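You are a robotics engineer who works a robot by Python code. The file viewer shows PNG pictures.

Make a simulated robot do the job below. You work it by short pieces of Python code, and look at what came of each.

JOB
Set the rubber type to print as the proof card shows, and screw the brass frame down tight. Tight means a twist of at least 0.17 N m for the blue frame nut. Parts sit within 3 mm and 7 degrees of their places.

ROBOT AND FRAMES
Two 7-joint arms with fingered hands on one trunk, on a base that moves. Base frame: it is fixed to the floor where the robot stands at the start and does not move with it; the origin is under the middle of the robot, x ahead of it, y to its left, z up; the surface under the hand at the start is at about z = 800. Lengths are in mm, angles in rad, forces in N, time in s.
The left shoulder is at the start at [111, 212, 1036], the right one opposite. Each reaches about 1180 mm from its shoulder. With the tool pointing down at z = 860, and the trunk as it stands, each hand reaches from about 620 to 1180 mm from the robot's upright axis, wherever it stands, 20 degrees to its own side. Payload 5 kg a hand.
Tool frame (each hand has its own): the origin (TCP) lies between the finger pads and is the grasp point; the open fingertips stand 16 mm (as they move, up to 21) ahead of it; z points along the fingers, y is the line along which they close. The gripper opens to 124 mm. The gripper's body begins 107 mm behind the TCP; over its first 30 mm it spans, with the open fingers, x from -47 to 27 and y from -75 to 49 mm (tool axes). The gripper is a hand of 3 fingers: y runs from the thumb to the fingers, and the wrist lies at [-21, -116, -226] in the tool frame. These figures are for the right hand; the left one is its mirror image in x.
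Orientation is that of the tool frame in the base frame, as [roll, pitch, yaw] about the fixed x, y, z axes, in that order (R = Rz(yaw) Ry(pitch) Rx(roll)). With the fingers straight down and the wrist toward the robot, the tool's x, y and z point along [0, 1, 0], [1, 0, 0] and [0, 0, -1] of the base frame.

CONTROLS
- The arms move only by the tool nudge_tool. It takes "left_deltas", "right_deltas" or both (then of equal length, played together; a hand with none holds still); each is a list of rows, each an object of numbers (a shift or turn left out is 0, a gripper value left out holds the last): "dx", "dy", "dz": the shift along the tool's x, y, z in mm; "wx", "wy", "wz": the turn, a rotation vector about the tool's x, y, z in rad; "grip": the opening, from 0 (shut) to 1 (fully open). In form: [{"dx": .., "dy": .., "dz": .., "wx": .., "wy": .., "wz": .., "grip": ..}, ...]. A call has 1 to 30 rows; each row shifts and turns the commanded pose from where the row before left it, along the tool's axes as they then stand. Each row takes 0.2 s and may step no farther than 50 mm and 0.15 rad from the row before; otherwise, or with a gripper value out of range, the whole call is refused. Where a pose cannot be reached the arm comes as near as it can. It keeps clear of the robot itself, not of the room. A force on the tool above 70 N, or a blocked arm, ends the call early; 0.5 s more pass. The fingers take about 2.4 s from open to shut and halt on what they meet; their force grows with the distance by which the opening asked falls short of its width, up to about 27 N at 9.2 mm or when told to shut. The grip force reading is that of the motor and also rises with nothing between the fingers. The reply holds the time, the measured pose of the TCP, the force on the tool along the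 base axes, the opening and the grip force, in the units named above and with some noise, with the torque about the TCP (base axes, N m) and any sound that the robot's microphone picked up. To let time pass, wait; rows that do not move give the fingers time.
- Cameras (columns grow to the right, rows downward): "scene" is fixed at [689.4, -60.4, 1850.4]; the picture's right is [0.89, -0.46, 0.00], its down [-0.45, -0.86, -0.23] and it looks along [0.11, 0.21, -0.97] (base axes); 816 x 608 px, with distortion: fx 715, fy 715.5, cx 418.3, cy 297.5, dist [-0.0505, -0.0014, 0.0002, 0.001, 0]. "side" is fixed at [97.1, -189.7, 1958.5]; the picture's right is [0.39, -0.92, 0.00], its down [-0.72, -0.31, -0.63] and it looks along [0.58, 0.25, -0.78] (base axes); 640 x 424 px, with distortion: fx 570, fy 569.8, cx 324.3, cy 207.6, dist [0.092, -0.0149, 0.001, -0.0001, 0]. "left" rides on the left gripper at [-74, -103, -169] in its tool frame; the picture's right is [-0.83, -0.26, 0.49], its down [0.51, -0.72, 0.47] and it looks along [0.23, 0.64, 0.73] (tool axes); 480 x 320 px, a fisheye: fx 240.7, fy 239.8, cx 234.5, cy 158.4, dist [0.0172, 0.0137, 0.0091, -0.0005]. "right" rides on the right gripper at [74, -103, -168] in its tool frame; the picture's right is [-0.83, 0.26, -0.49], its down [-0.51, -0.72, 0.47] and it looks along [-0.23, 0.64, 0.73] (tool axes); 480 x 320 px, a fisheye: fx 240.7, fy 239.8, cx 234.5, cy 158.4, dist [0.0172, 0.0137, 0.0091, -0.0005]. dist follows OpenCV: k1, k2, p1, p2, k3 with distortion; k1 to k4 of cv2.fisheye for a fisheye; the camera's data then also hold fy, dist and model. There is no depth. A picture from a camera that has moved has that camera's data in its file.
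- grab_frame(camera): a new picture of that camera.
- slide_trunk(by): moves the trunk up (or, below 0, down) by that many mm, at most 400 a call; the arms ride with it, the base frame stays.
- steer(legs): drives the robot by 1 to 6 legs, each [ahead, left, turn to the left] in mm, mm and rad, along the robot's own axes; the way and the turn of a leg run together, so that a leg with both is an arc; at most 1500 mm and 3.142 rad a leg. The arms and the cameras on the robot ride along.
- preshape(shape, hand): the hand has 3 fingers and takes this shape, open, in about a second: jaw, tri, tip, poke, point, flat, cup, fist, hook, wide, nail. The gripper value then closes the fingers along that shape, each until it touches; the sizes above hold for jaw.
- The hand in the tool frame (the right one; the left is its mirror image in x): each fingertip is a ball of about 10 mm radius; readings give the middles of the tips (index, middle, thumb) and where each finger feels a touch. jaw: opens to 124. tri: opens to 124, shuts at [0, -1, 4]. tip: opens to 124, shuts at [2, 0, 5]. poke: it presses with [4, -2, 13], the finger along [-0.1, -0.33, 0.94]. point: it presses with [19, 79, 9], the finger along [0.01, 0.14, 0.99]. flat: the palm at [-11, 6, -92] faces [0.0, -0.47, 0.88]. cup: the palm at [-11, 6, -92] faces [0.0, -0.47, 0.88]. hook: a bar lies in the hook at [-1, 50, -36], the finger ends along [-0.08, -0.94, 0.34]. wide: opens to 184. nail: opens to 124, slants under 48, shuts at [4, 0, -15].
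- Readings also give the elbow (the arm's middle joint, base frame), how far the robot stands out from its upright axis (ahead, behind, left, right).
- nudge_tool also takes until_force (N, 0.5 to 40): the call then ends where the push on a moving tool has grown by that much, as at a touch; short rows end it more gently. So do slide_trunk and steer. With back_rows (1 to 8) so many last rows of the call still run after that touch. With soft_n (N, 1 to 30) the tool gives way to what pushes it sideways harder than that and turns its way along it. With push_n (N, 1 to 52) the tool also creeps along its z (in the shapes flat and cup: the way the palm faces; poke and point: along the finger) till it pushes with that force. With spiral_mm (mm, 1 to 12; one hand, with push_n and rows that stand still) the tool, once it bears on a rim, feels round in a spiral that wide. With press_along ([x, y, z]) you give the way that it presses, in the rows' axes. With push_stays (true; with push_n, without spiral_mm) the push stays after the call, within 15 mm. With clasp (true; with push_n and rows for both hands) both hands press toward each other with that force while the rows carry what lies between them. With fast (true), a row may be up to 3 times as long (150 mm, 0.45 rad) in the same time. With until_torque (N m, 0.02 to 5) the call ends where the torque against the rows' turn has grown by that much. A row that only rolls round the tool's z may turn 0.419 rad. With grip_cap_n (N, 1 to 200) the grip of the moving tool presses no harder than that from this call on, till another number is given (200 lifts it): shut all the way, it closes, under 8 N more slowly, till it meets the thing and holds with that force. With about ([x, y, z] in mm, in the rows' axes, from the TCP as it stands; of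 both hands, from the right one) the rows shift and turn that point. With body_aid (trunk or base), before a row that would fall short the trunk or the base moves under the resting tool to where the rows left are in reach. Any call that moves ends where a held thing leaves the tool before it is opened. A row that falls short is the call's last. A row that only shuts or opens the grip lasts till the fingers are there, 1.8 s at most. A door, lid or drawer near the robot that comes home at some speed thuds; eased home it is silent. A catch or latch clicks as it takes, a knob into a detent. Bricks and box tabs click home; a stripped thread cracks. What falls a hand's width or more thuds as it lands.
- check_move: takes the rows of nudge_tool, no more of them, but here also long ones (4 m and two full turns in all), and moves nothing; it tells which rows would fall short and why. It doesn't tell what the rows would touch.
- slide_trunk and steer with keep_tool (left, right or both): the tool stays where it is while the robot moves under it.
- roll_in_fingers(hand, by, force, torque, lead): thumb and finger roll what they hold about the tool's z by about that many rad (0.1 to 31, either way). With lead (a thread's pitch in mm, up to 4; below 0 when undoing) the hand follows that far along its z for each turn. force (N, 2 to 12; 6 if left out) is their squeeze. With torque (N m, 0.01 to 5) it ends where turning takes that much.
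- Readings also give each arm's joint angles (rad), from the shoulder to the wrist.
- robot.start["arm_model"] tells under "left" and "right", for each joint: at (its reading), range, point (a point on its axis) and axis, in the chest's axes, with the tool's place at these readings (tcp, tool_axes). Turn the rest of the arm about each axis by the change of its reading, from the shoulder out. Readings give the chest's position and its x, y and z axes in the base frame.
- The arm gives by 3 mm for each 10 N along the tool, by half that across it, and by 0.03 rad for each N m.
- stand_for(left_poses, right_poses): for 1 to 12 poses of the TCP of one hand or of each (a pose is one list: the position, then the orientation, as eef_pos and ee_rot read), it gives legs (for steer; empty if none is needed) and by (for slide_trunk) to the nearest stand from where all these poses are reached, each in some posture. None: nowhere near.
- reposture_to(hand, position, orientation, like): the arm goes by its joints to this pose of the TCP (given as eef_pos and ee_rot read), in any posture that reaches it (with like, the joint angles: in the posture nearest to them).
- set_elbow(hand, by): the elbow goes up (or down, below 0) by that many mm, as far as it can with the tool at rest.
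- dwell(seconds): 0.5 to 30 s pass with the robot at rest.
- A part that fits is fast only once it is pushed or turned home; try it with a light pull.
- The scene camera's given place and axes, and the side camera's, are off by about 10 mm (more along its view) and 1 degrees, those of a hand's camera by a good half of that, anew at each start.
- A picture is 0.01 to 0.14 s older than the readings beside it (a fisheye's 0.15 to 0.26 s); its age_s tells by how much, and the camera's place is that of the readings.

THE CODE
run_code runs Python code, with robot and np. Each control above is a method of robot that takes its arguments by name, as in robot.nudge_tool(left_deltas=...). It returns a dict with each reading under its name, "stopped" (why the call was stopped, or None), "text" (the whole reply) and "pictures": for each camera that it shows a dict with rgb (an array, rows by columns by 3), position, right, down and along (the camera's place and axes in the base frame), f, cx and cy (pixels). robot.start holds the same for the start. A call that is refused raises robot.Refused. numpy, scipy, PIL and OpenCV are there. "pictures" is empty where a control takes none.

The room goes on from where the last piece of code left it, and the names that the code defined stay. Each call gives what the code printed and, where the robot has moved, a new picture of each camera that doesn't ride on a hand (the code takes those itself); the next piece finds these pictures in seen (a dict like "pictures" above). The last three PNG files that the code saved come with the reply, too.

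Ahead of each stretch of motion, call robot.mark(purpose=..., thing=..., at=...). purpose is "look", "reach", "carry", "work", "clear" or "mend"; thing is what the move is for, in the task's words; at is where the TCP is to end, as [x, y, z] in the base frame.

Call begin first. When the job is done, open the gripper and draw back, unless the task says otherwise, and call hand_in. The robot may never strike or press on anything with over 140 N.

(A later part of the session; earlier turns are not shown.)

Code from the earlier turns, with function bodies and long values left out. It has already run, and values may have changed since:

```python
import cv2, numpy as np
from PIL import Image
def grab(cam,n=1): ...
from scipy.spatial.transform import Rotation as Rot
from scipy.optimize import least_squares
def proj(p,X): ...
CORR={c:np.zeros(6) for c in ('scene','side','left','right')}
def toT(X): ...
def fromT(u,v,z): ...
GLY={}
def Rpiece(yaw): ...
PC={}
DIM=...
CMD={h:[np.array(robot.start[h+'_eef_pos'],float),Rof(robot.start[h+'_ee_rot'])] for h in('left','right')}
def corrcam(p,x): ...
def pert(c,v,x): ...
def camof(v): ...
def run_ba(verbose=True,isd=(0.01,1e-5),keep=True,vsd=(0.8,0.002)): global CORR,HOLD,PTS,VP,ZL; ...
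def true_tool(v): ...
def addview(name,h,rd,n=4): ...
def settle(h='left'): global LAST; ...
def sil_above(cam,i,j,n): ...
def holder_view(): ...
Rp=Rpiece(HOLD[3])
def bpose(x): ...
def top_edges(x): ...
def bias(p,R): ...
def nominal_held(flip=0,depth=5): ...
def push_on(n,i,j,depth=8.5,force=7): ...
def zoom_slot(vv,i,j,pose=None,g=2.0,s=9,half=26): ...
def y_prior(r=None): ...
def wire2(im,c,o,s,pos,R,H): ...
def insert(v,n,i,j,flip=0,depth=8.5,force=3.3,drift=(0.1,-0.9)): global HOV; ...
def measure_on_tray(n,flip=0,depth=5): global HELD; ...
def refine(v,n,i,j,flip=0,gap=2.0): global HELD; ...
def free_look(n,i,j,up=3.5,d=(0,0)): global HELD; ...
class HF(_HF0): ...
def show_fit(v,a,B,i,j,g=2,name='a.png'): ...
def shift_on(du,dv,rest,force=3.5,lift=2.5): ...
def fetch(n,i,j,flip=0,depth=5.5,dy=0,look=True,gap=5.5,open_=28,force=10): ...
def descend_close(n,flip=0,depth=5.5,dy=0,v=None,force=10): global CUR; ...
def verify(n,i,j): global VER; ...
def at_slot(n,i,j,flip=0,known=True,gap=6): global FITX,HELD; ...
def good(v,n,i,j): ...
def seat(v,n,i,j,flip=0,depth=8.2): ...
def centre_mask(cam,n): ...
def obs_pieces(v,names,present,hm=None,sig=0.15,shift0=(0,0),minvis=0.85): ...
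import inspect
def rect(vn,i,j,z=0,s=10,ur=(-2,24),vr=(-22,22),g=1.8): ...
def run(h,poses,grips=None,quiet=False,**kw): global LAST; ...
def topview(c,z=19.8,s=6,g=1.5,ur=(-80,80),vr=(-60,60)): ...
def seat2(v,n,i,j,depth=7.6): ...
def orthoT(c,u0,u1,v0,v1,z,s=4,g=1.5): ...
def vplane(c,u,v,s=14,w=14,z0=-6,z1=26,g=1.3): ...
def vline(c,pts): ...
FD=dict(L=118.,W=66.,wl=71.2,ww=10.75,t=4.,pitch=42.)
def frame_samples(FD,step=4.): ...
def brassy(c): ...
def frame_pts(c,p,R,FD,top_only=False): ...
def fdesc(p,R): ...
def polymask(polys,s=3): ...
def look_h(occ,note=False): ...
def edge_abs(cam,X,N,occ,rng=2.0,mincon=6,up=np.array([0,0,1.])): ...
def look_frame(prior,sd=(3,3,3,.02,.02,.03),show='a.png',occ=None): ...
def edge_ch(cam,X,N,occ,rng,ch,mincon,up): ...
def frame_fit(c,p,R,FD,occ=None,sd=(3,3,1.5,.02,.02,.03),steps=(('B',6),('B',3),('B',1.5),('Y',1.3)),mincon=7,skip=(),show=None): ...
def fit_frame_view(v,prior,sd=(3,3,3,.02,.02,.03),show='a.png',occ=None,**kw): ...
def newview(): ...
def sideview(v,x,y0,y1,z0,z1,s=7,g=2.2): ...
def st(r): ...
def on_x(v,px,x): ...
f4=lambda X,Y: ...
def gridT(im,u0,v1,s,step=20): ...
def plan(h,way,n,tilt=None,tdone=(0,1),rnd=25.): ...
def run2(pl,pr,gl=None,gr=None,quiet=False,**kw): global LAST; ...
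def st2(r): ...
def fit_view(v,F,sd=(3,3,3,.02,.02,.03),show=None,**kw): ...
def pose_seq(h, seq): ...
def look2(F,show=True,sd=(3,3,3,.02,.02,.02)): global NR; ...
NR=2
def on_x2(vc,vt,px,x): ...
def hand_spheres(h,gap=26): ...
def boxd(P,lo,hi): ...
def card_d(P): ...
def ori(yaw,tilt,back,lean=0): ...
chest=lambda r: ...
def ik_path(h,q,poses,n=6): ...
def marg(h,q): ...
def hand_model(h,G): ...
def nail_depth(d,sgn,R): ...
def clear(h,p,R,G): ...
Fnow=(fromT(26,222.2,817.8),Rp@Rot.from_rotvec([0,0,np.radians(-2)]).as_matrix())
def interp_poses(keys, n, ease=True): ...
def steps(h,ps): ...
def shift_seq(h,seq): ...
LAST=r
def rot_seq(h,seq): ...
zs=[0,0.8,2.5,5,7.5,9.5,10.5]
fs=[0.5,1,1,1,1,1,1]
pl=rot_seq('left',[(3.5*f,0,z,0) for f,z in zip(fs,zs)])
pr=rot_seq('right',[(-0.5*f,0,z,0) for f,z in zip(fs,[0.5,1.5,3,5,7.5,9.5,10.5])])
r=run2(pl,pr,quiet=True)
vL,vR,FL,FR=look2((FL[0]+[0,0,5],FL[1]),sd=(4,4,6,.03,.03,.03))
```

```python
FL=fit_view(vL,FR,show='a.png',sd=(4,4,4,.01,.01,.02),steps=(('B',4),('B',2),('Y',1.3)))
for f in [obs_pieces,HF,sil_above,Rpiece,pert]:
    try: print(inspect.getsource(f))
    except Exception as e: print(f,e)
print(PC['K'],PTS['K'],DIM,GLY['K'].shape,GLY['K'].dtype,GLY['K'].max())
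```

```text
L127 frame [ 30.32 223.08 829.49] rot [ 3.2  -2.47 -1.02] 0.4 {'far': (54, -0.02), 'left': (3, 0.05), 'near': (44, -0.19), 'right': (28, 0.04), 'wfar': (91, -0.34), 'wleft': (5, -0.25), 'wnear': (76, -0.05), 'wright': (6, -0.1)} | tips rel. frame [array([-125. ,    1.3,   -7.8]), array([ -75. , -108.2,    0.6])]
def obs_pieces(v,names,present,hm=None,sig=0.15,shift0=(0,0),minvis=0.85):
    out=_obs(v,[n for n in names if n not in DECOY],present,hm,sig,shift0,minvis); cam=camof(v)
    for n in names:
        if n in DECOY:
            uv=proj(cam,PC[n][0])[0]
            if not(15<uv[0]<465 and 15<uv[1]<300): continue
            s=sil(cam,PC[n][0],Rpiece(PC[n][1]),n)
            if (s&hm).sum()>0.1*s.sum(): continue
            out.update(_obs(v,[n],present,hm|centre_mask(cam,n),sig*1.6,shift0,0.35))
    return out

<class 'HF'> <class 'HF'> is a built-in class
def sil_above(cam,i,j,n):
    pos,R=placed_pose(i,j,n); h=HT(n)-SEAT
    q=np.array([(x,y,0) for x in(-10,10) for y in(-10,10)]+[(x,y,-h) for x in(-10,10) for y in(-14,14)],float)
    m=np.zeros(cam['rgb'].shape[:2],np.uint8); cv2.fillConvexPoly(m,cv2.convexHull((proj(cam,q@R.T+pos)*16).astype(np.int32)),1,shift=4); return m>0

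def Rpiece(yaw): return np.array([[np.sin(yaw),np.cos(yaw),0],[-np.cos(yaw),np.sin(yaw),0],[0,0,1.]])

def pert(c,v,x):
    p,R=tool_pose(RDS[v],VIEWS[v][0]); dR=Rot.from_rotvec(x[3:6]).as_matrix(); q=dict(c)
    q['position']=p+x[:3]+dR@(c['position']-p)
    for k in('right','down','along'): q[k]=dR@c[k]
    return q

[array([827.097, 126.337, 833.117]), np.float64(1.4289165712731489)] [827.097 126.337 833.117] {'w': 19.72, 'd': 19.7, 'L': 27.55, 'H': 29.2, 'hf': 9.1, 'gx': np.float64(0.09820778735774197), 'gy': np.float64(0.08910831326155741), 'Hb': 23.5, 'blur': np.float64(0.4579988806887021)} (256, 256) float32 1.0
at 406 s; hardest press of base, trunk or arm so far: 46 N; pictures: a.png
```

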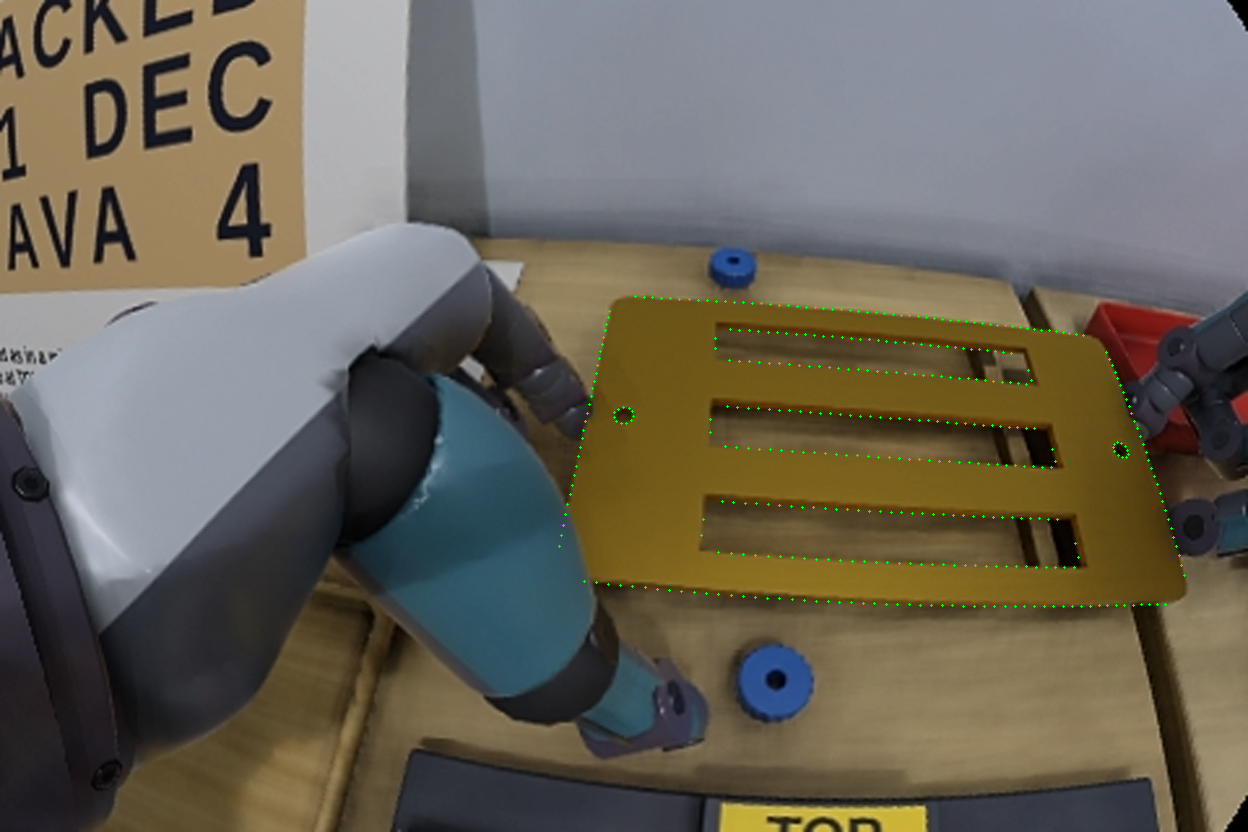

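```python
SCT=corrcam(grab('scene',8),CORR['scene'])
def frot(rx,ry,rz): return Rp@Rot.from_rotvec(np.radians([rx,ry,rz])).as_matrix()
def hand_targets(F,F2,sq=0.):
    dR=F2[1]@F[1].T; pl_,Ql=CMD['left']; pr_,Qr=CMD['right']
    tip=pl_+Ql@[0.3,60,5]; cp=F[0]+F[1]@[-118,1.3,-4]          # left contact on the frame
    d=F2[0]+dR@(cp-F[0])-cp
    cr=F[0]+F[1]@[118,-5,-4]; off=pr_-(np.array(LAST['right_eef_pos'])-0)   # keep the spring offset as it is
    pa=pr_-Rp@[-5.5,0,2]
    return (pl_+d+F2[1]@[sq/2,0,0],Ql),(F2[0]+dR@(pa-F[0])+Rp@[-5.5,0,2]-F2[1]@[sq/2,0,0],dR@Qr)
def move_frame(F,keys,n,sq=0.,ease=True,**kw):
    Fs=interp_poses([(0,*F)]+keys,n,ease); T=[hand_targets(F,f,sq*min(1,(k+1)/3)) for k,f in enumerate(Fs)]
    return run2([t[0] for t in T],[t[1] for t in T],**kw)
FN=(0.5*(FL[0]+FR[0]),Rot.from_matrix([FL[1],FR[1]]).mean().as_matrix())
T1=(fromT(9,125,872),frot(0,-2.7,0))
r=move_frame(FN,[(0.33,FN[0]+[0,0,27]+Rp@[0,-4,0],frot(2,-2.6,-0.8)),(0.62,fromT(23,185,870),frot(0.5,-2.7,-0.3)),(1,*T1)],14,sq=0.8,quiet=True); print(r['stopped'],[l for l in r['text'].split('\n') if 'lean' in l]); st2(r); settle(); st2(LAST); print(toT(np.array(LAST['right_elbow'])))
def in_tool(v,F):
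    p,R=true_tool(v); return R.T@(F[0]-p),R.T@F[1]
def from_tool(v,a):
    p,R=true_tool(v); return p+R@a[0],R@a[1]
def look3(show=True):
    global NR,INR,FL,FR,vL,vR
    vL=newview(); NR+=1; vR='R%d'%NR; addview(vR,'right',LAST,4)
    FR=fit_view(vR,from_tool(vR,INR),show='b.png' if show else None,sd=(3,3,3,.02,.02,.02),steps=(('B',4),('B',2),('Y',1.3))); INR=in_tool(vR,FR)
    FL=fit_view(vL,FR,show='a.png' if show else None,sd=(4,4,4,.01,.01,.02),steps=(('B',4),('B',2),('Y',1.3)))
INR=in_tool(vR,FR); look3()
```

```text
None []
t 409.7 stop None 
  left [-94.5  71.6 865.9] err [-7.1  1.2 -1. ] F [-14.1   0.4  -3.7] T [-0.23 -0.03  0.78] gap 100.1 [[0.3, 59.7, 5.3], [0.2, -61.0, 3.9]] [[-5.2, 56.8, 3.6], None, None]
  right [128.9 117.  864.4] err [ 4.5  1.  -2.8] F [13.3 -0.7 -2.3] T [ 0.02  0.15 -0.08] gap 23.2 [[1.9, 21.6, 5.6], [-2.8, -22.2, 4.0]] [[9.5, 27.9, -6.0], None, [6.0, -26.8, -6.5]]
t 410.2 stop None 
  left [-94.5  71.5 866.1] err [-7.2  1.  -0.8] F [-14.1   0.3  -4.2] T [-0.24 -0.04  0.81] gap 100.1 [[0.3, 59.7, 5.3], [0.2, -61.0, 3.9]] [[-5.9, 57.7, 3.1], None, None]
  right [128.8 116.9 864.5] err [ 4.5  1.  -2.7] F [14.2 -0.2 -3. ] T [-0.    0.11 -0.05] gap 23.2 [[1.9, 21.6, 5.6], [-2.8, -22.2, 4.0]] [[9.0, 27.5, -5.6], None, [5.9, -26.9, -6.8]]
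[[ 682.783  -88.568 1116.5  ]]
R11 frame [  7.58 123.41 873.06] rot [-0.22 -2.26 -0.3 ] 0.36 {'far': (54, 0.01), 'left': (29, 0.04), 'near': (32, -0.28), 'right': (1, -0.41), 'wfar': (89, -0.46), 'wleft': (6, -0.64), 'wnear': (92, -0.09), 'wright': (6, -0.12)} | tips rel. frame [array([117.7,  15.9, -17.7]), array([119.7, -28.1, -17.6])]
L128 frame [  6.83 125.68 872.08] rot [-0.69 -2.84 -0.94] 0.54 {'far': (53, 0.23), 'left': (2, 0.47), 'near': (43, -0.24), 'right': (26, -0.03), 'wfar': (98, -0.13), 'wleft': (6, 0.4), 'wnear': (76, -0.26), 'wright': (6, -0.9)} | tips rel. frame [array([-123.7,   -0.7,   -6.2]), array([ -73.9, -110.6,   -5.6])]
at 410 s; hardest press of base, trunk or arm so far: 46 N; pictures: scene, side, b.png, a.png
```

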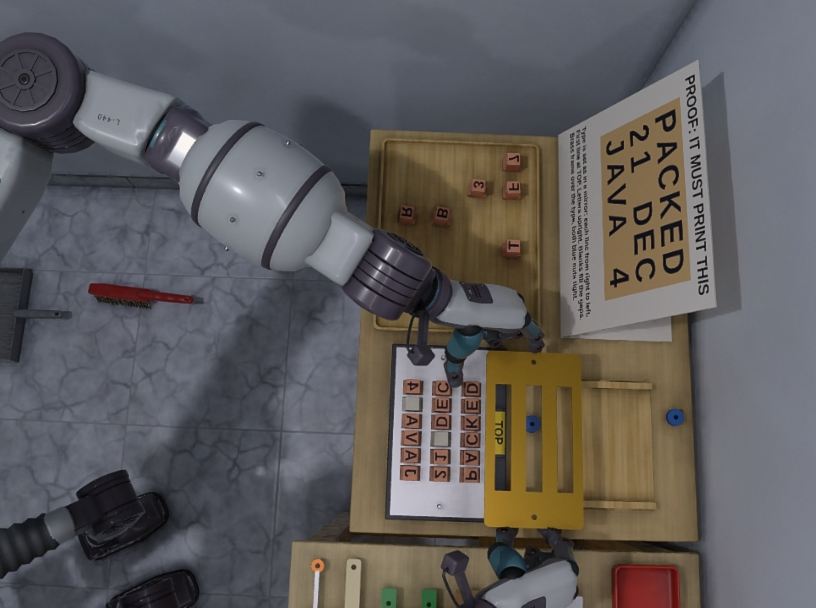

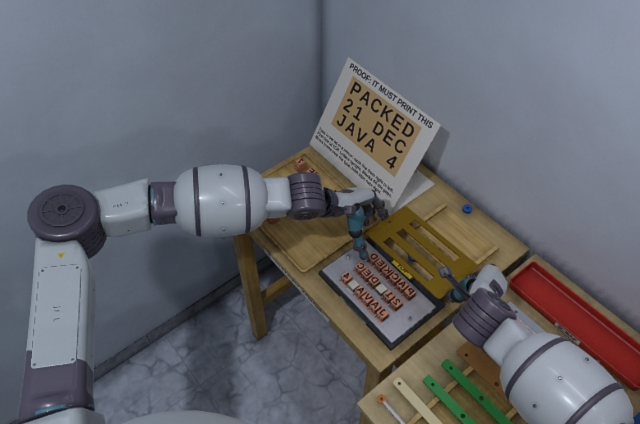

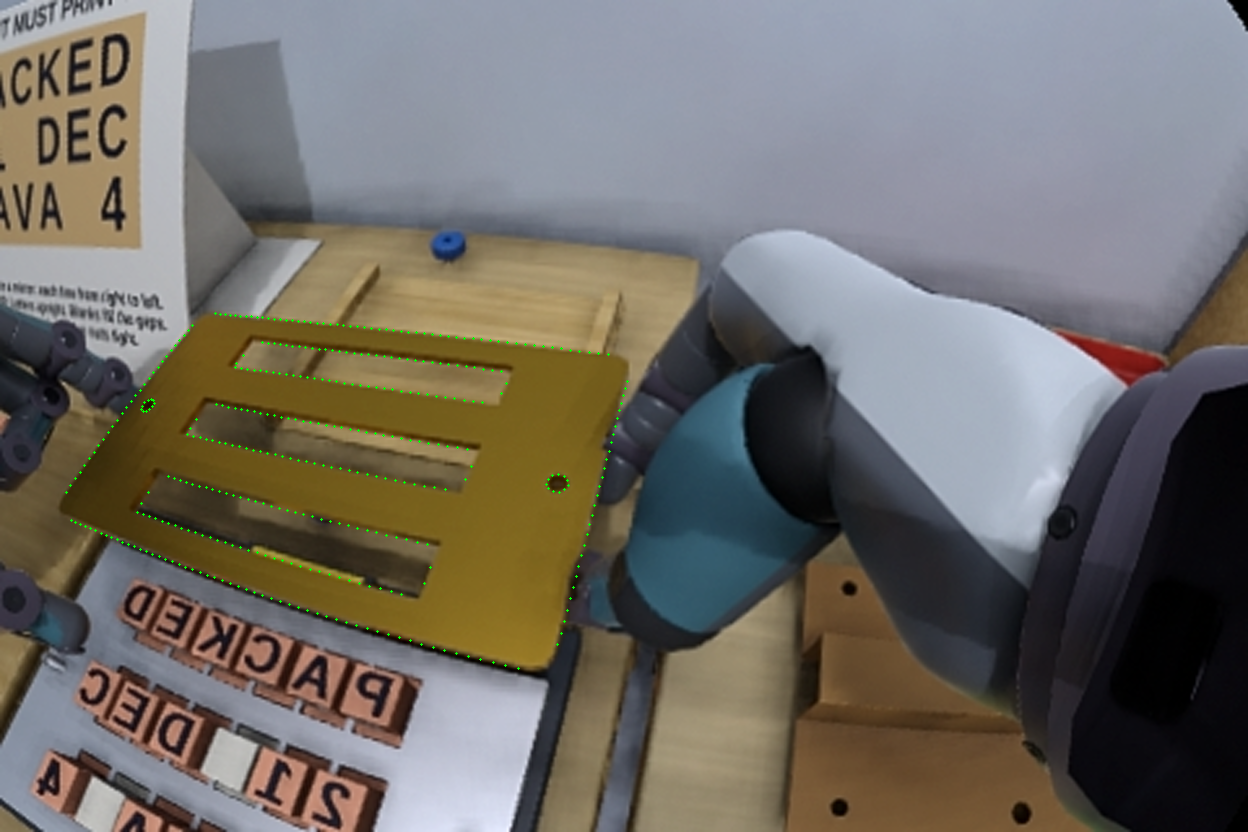

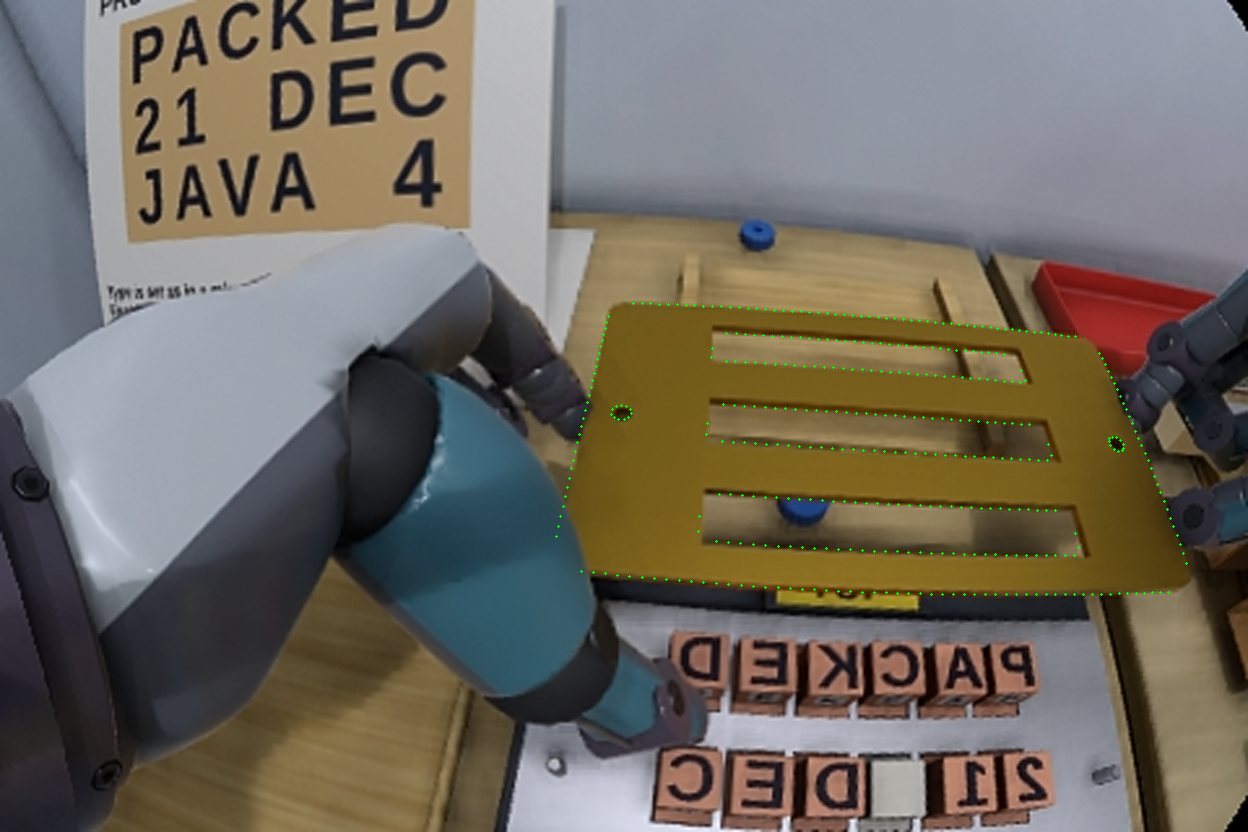

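```python
FN=(0.5*(FL[0]+FR[0]),FR[1])
T2=(fromT(0,0,854.5),frot(0,-2.6,0))
r=move_frame(FN,[(0.62,fromT(3,36,871),frot(0,-2.5,0)),(0.82,fromT(1,8,864),frot(0,-2.6,0)),(1,*T2)],13,quiet=True); print(r['stopped'],[l for l in r['text'].split('\n') if 'lean' in l]); settle(); st2(LAST); print(toT(np.array(LAST['right_elbow'])),LAST['right_joint angles'])
look3()
sc=corrcam(grab('scene',8),CORR['scene'])
Image.fromarray(np.vstack([np.hstack([topview(c,s=4.5,g=1.3) for c in(SCT,sc)]),np.hstack([topview(camof(k),s=4.5) for k in(vL,vR)])])).save('c.png')
```

```text
None []
t 413.6 stop None 
  left [-100.3  -53.7  846.7] err [-5.9  0.9 -1.5] F [-14.5  -0.2  -4.1] T [-0.23 -0.04  0.78] gap 99.3 [[-0.6, 59.6, 4.9], [0.2, -61.0, 3.9]] [[-6.2, 56.9, 2.9], None, None]
  right [122.   -8.4 847. ] err [ 4.8 -0.5 -2.8] F [13.8 -0.2 -3. ] T [-0.01  0.1  -0.12] gap 23.0 [[1.9, 21.6, 5.6], [-2.8, -22.2, 4.0]] [[8.7, 28.3, -6.4], None, [6.2, -27.8, -7.3]]
[[ 675.759  -86.154 1118.   ]] [2.574, 1.038, -1.958, 2.339, -2.309, 1.194, -0.923]
R12 frame [  1.    -2.6  855.31] rot [-0.28 -2.8  -0.16] 0.36 {'far': (54, -0.02), 'left': (28, -0.02), 'near': (54, -0.13), 'right': (1, 0.48), 'wfar': (93, -0.44), 'wleft': (6, -0.47), 'wnear': (90, -0.08), 'wright': (6, -0.11)} | tips rel. frame [array([117.2,  16.4, -18.4]), array([119.4, -27.7, -18.6])]
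L129 frame [  1.78  -0.22 854.09] rot [-0.23 -2.56  0.01] 0.37 {'far': (54, -0.03), 'left': (2, 0.07), 'near': (48, -0.05), 'right': (28, 0.04), 'wfar': (85, -0.37), 'wleft': (6, 0.33), 'wnear': (94, -0.02), 'wright': (6, -0.41)} | tips rel. frame [array([-123.9,    2.2,   -7.4]), array([ -76.5, -108.7,   -6.4])]
at 414 s; hardest press of base, trunk or arm so far: 46 N; pictures: scene, side, b.png, a.png, c.png
```

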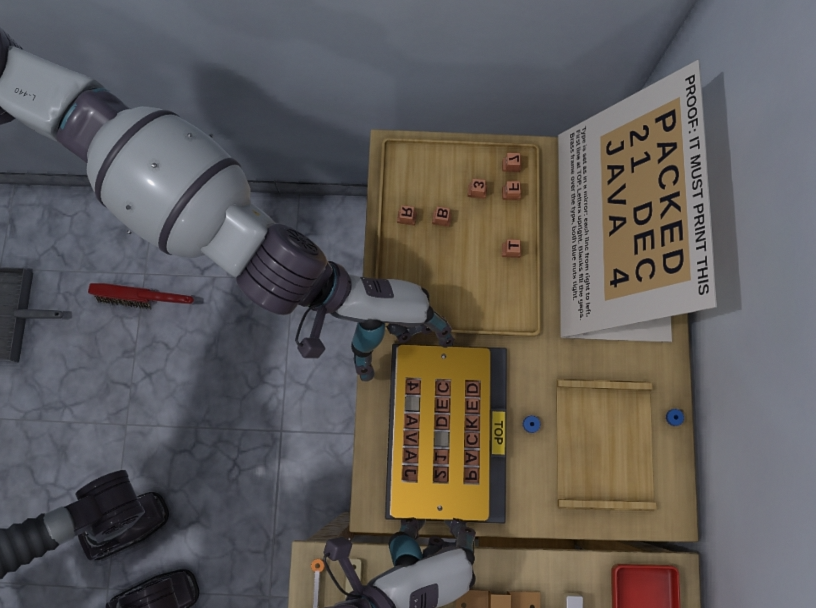

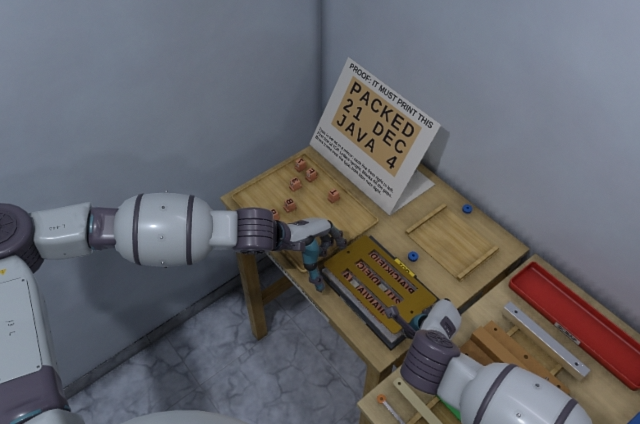

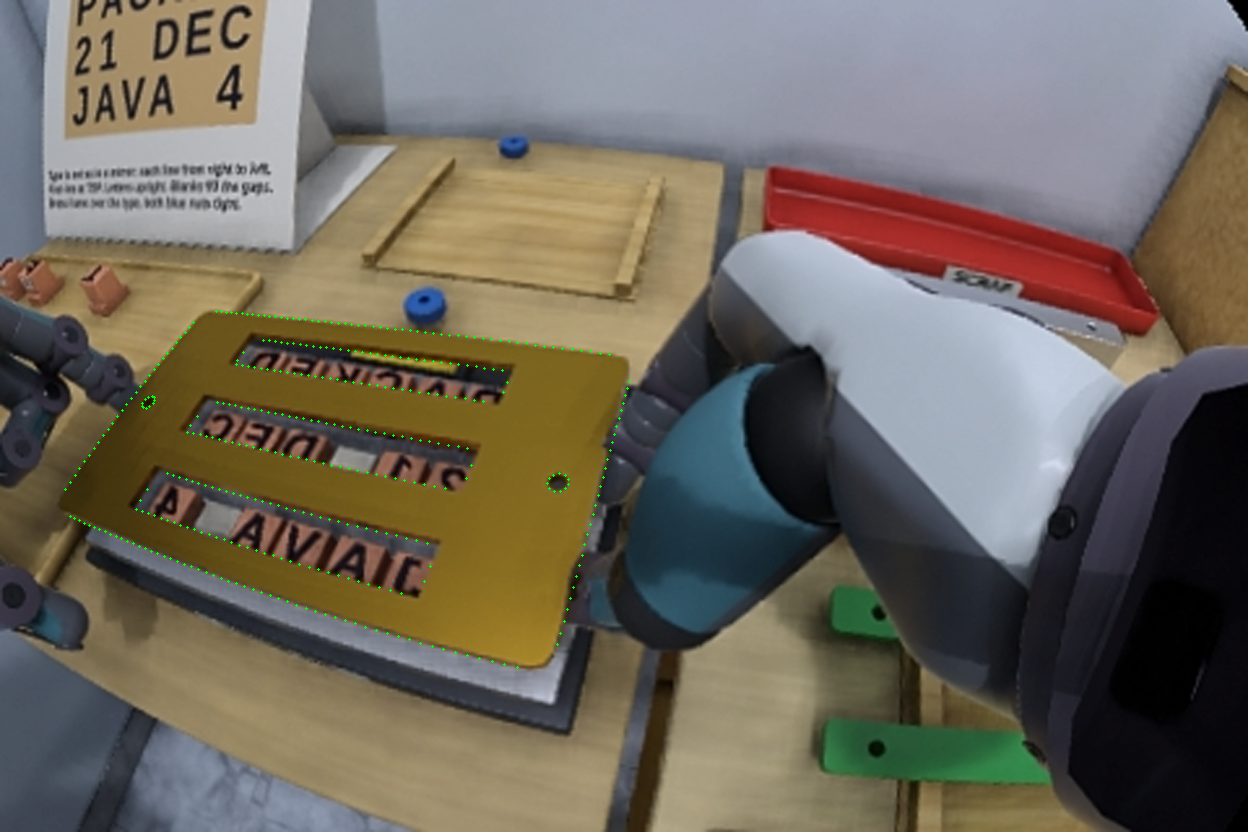

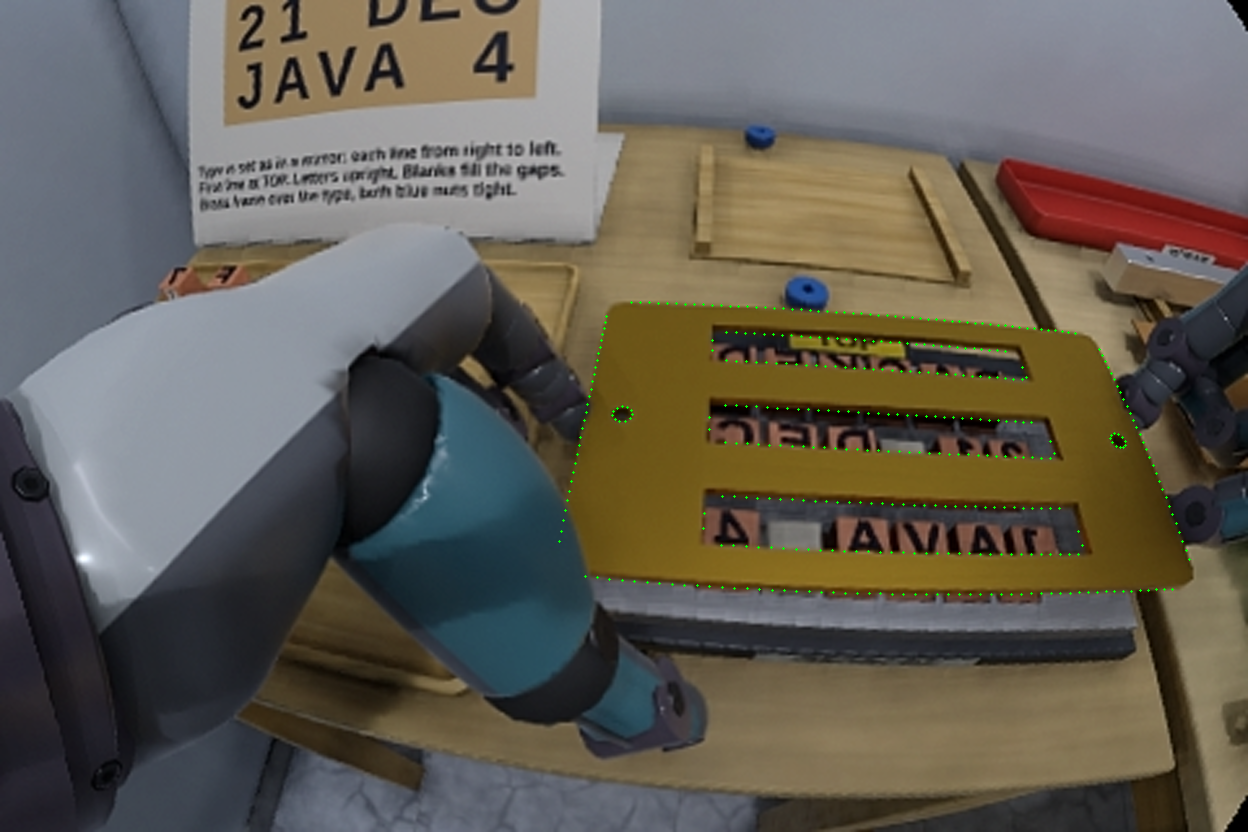

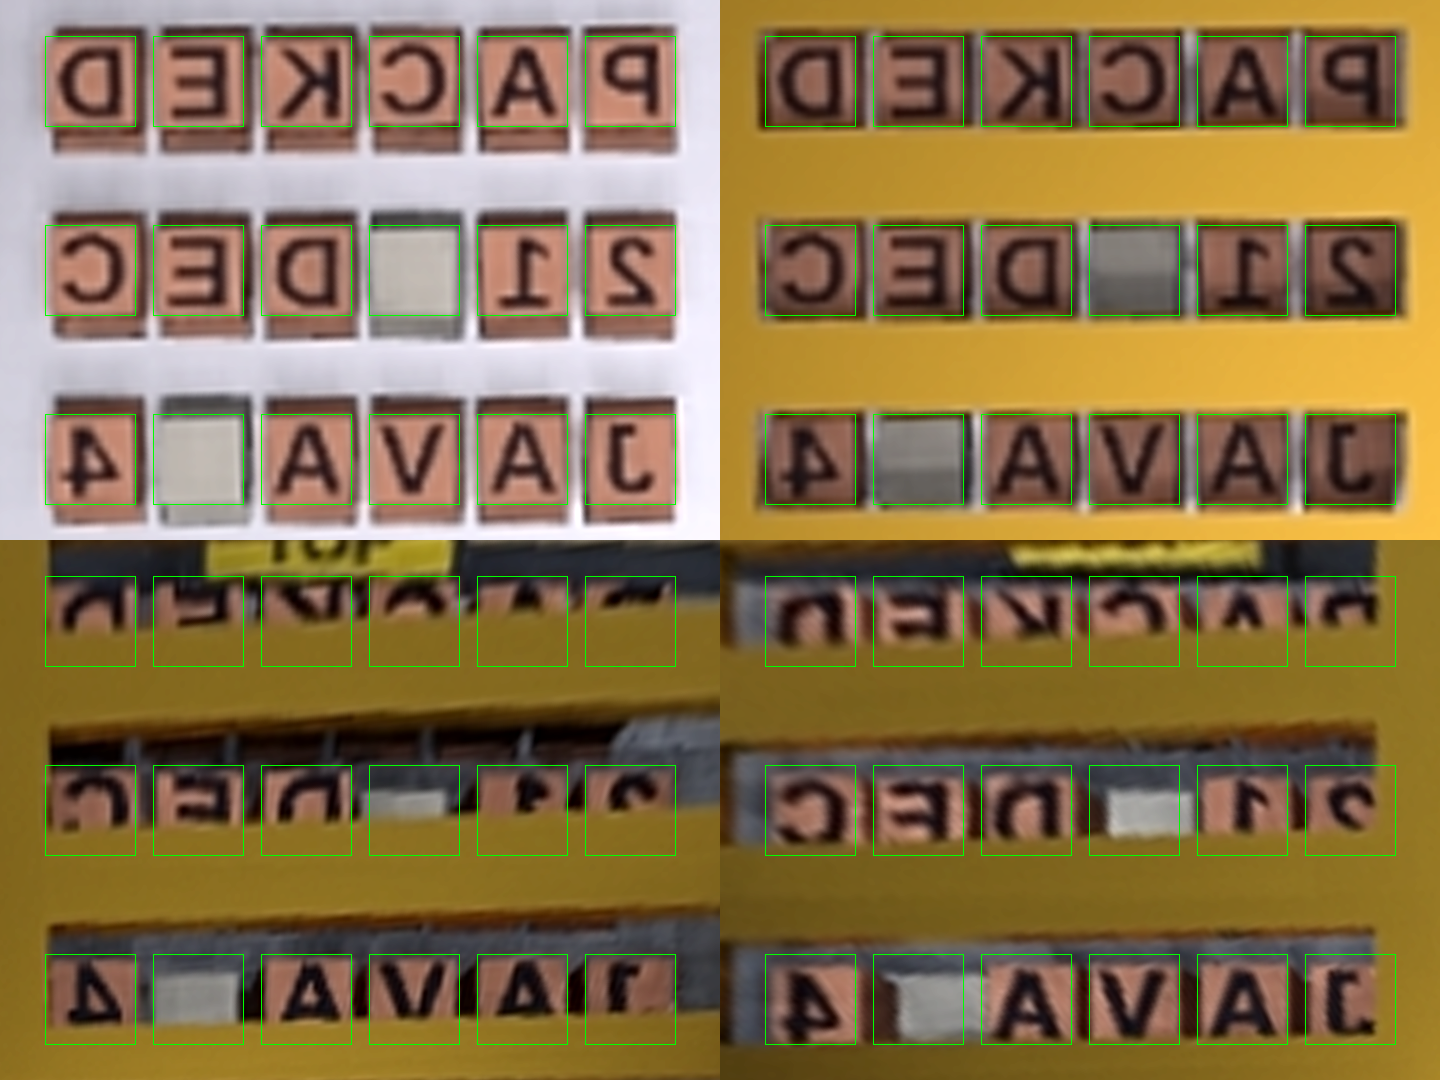

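```python
import inspect
sc=corrcam(grab('scene',6),CORR['scene'])
out=frame_fit(sc,*FR,FD,None,sd=(3,3,.7,.004,.004,.03),steps=(('B',2),('Y',1.3)))
print(fdesc(*out[:2]),out[2:])
a=topview(sc,z=32.4,s=5,ur=(-130,130),vr=(-75,75)); b=topview(SCT,z=19.8,s=5,ur=(-130,130),vr=(-75,75))
Image.fromarray(np.vstack([a,b])).save('c.png')
look3()
st2(LAST)
```

```text
[  2.58  -2.17 856.75] rot [-3.8  -0.8   0.02] ({'far': (55, -0.19), 'left': (29, 0.27), 'near': (55, -0.2), 'right': (27, 0.67), 'wfar': (93, -0.06), 'wleft': (5, 0.44), 'wnear': (99, -0.58), 'wright': (6, -0.27)}, 0.5, array([0.183, 0.051, 0.934, 0.01 , 0.011, 0.001]))
R13 frame [  0.99  -2.6  855.3 ] rot [-0.27 -2.8  -0.16] 0.36 {'far': (54, -0.05), 'left': (28, -0.03), 'near': (54, -0.13), 'right': (1, 0.49), 'wfar': (93, -0.41), 'wleft': (6, -0.44), 'wnear': (91, -0.06), 'wright': (6, -0.09)} | tips rel. frame [array([117.2,  16.4, -18.4]), array([119.4, -27.7, -18.6])]
L130 frame [  1.77  -0.21 854.07] rot [-0.23 -2.57  0.01] 0.37 {'far': (54, -0.03), 'left': (2, 0.06), 'near': (48, -0.05), 'right': (28, 0.04), 'wfar': (86, -0.39), 'wleft': (6, 0.33), 'wnear': (94, -0.02), 'wright': (6, -0.45)} | tips rel. frame [array([-123.9,    2.2,   -7.4]), array([ -76.5, -108.8,   -6.4])]
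t 413.6 stop None 
  left [-100.3  -53.7  846.7] err [-5.9  0.9 -1.5] F [-14.5  -0.2  -4.1] T [-0.23 -0.04  0.78] gap 99.3 [[-0.6, 59.6, 4.9], [0.2, -61.0, 3.9]] [[-6.2, 56.9, 2.9], None, None]
  right [122.   -8.4 847. ] err [ 4.8 -0.5 -2.8] F [13.8 -0.2 -3. ] T [-0.01  0.1  -0.12] gap 23.0 [[1.9, 21.6, 5.6], [-2.8, -22.2, 4.0]] [[8.7, 28.3, -6.4], None, [6.2, -27.8, -7.3]]
at 414 s; hardest press of base, trunk or arm so far: 46 N; pictures: c.png, b.png, a.png
```

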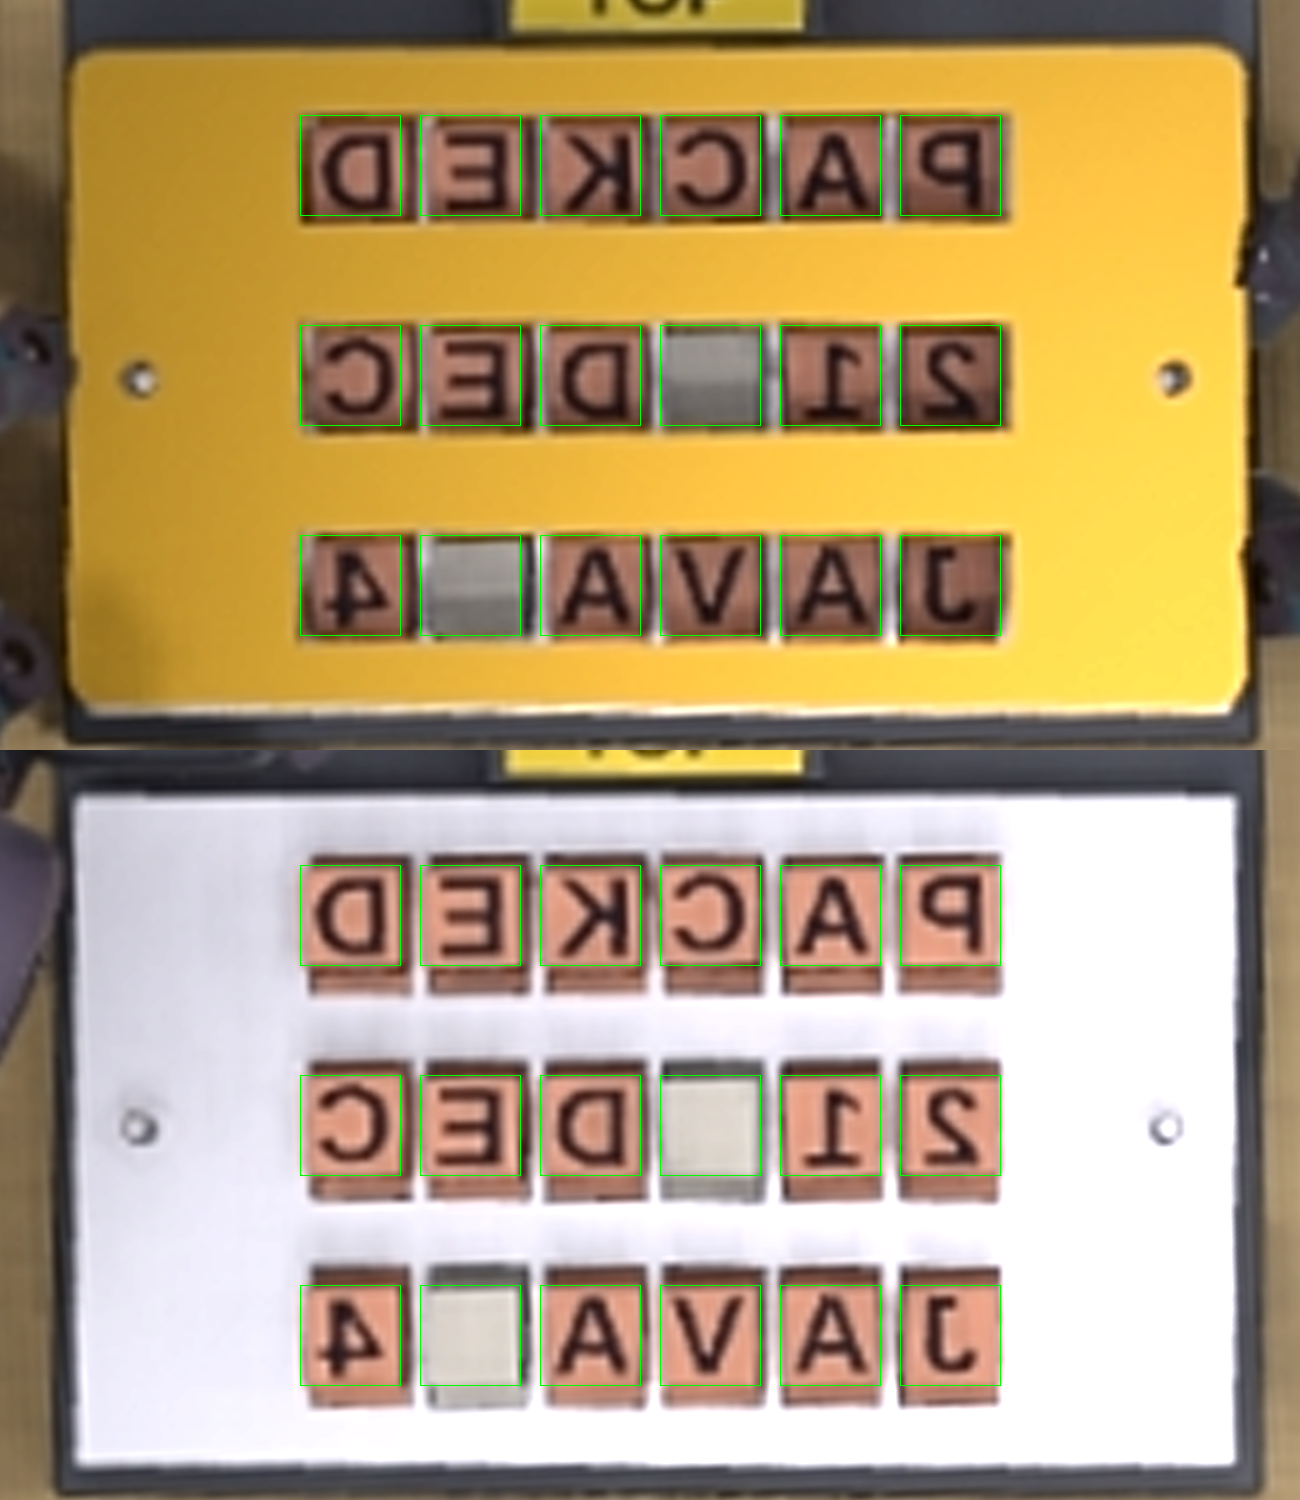

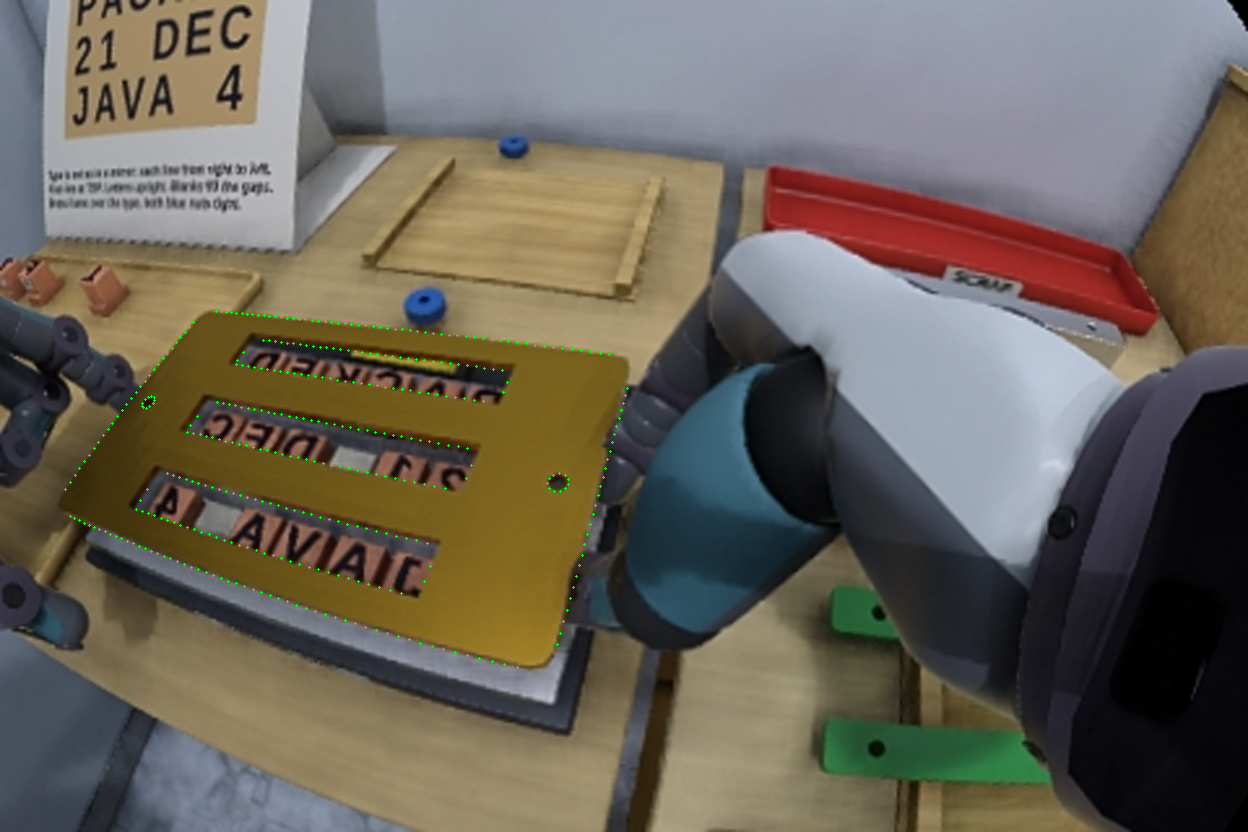

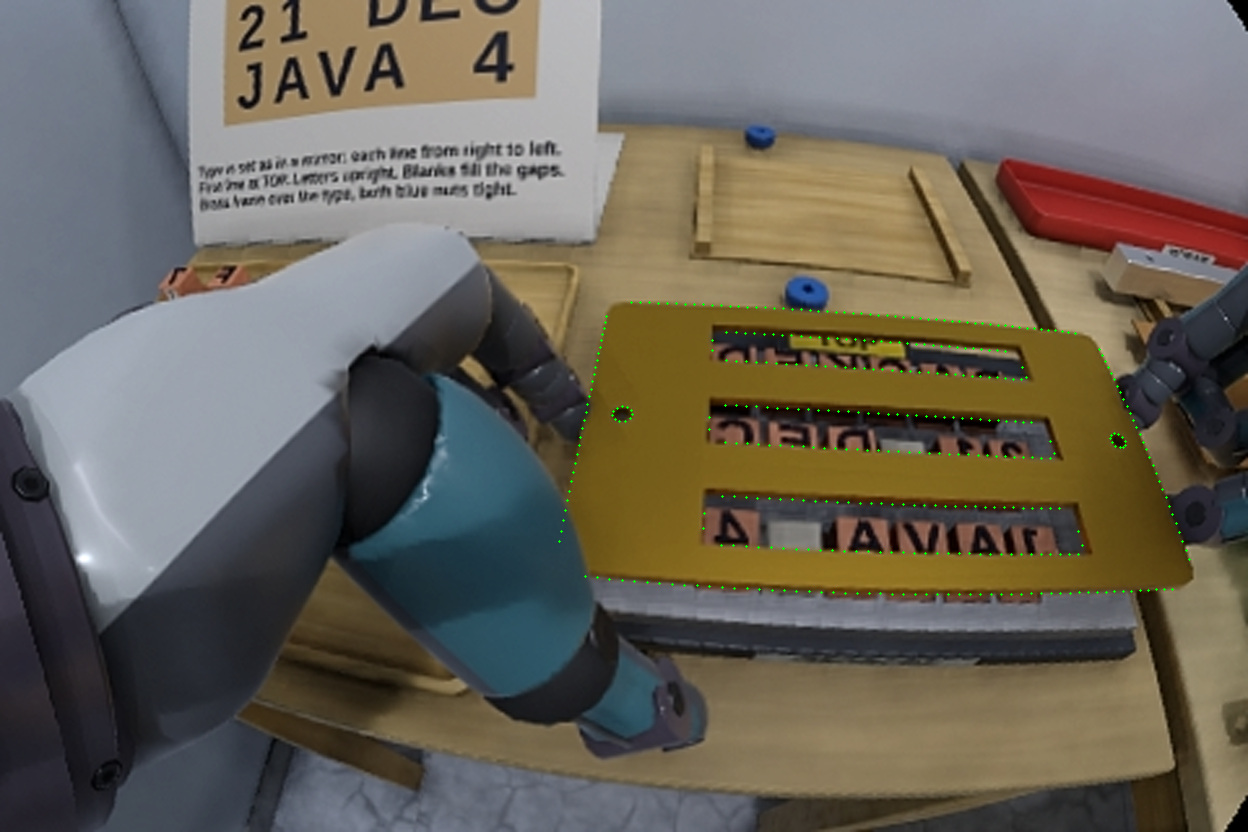

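```python
def scene3(sc,F,use=('far','left','right','wfar','wnear','wleft','wright','near'),ch='B',rng=2):
    p,R=F; x=np.zeros(3)
    pose=lambda x:(p+Rp@[x[0],x[1],0],Rot.from_rotvec([0,0,x[2]]).as_matrix()@R)
    for it in range(3):
        X,N,K,vis=frame_pts(sc,*pose(x),FD); ok,U,n,d,s=edge_ch(sc,X,N,None,rng,ch,7,pose(x)[1][:,2]); ok&=np.isin(K,use)
        Xl=(X-pose(x)[0])@pose(x)[1]
        f=lambda y:((proj(sc,pose(y)[0]+Xl[ok]@pose(y)[1].T)-U[ok])*n[ok]).sum(1)/0.3
        r=least_squares(f,x,loss='soft_l1',x_scale=[1,1,.01]); x=r.x
    e=r.fun*.3; print(fdesc(*pose(x)),{str(k):(int((K[ok]==k).sum()),round(float(np.median((-e/s[ok])[K[ok]==k])),2)) for k in sorted(set(K[ok]))})
    return pose(x)
Fm=(fromT(1,-.5,854.7).reshape(3),frot(-.25,-2.68,0))
for ch in('B','Y'):
    scene3(sc,Fm,ch=ch); scene3(sc,Fm,use=('wfar','wnear','wleft','wright'),ch=ch); scene3(sc,Fm,use=('far','near','left','right'),ch=ch)
```

```text
[  3.09  -2.44 854.7 ] rot [-0.26 -2.68 -0.24] {'far': (55, -0.35), 'left': (29, 0.1), 'near': (32, -2.59), 'right': (29, 0.21), 'wfar': (92, -0.24), 'wleft': (6, -0.84), 'wnear': (88, -0.4), 'wright': (6, 0.2)}
[  2.65  -2.47 854.7 ] rot [-0.26 -2.68 -0.25] {'wfar': (93, -0.24), 'wleft': (5, -0.25), 'wnear': (89, -0.35), 'wright': (6, -0.24)}
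[  3.18   0.56 854.7 ] rot [-0.25 -2.68 -0.04] {'far': (25, 2.0), 'left': (28, 0.21), 'near': (55, 0.19), 'right': (29, 0.13)}
[  0.79  -0.53 854.7 ] rot [-0.25 -2.68 -0.1 ] {'far': (55, 0.05), 'left': (29, -0.12), 'near': (55, 1.38), 'right': (29, 0.1), 'wfar': (98, -0.46), 'wleft': (6, -0.82), 'wnear': (99, -0.12), 'wright': (6, 0.45)}
[  0.14  -0.33 854.7 ] rot [-0.25 -2.68 -0.11] {'wfar': (97, -0.24), 'wleft': (6, -0.18), 'wnear': (99, -0.32), 'wright': (6, -0.2)}
[  0.86  -1.2  854.7 ] rot [-0.25 -2.68 -0.07] {'far': (55, 0.7), 'left': (29, -0.03), 'near': (55, 0.7), 'right': (29, 0.06)}
at 414 s; hardest press of base, trunk or arm so far: 46 N; pictures: none, as the robot has not moved
```

```python
F0=(fromT(.7,-.5,854.7).reshape(3),frot(-.25,-2.68,-.1))
F1=(fromT(.4,-.4,850.7).reshape(3),frot(-.1,-2.68,0))
robot.mark(purpose='carry',thing='brass frame',at=[float(x) for x in CMD['left'][0]-[0,0,14]])
r=move_frame(F0,[(1,*F1)],3,until_force=4)
```

```text
t 414.7 stop None 
  left [-101.2  -54.6  842.7] err [-6.4  0.1 -1.5] F [-14.9   0.1  -3.7] T [-0.3  -0.03  0.79] gap 98.2 [[-0.6, 59.6, 4.9], [0.2, -61.0, 3.9]] [[-7.0, 56.9, 2.9], None, None]
  right [120.7  -6.9 844.2] err [ 3.7  0.6 -1.6] F [14.4  0.8 -1.8] T [ 0.    0.15 -0.06] gap 23.0 [[1.9, 21.6, 5.6], [-4.2, -21.7, 3.1]] [[8.8, 28.5, -6.0], None, [6.0, -28.4, -7.1]]
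at 415 s; hardest press of base, trunk or arm so far: 46 N; pictures: scene, side
```

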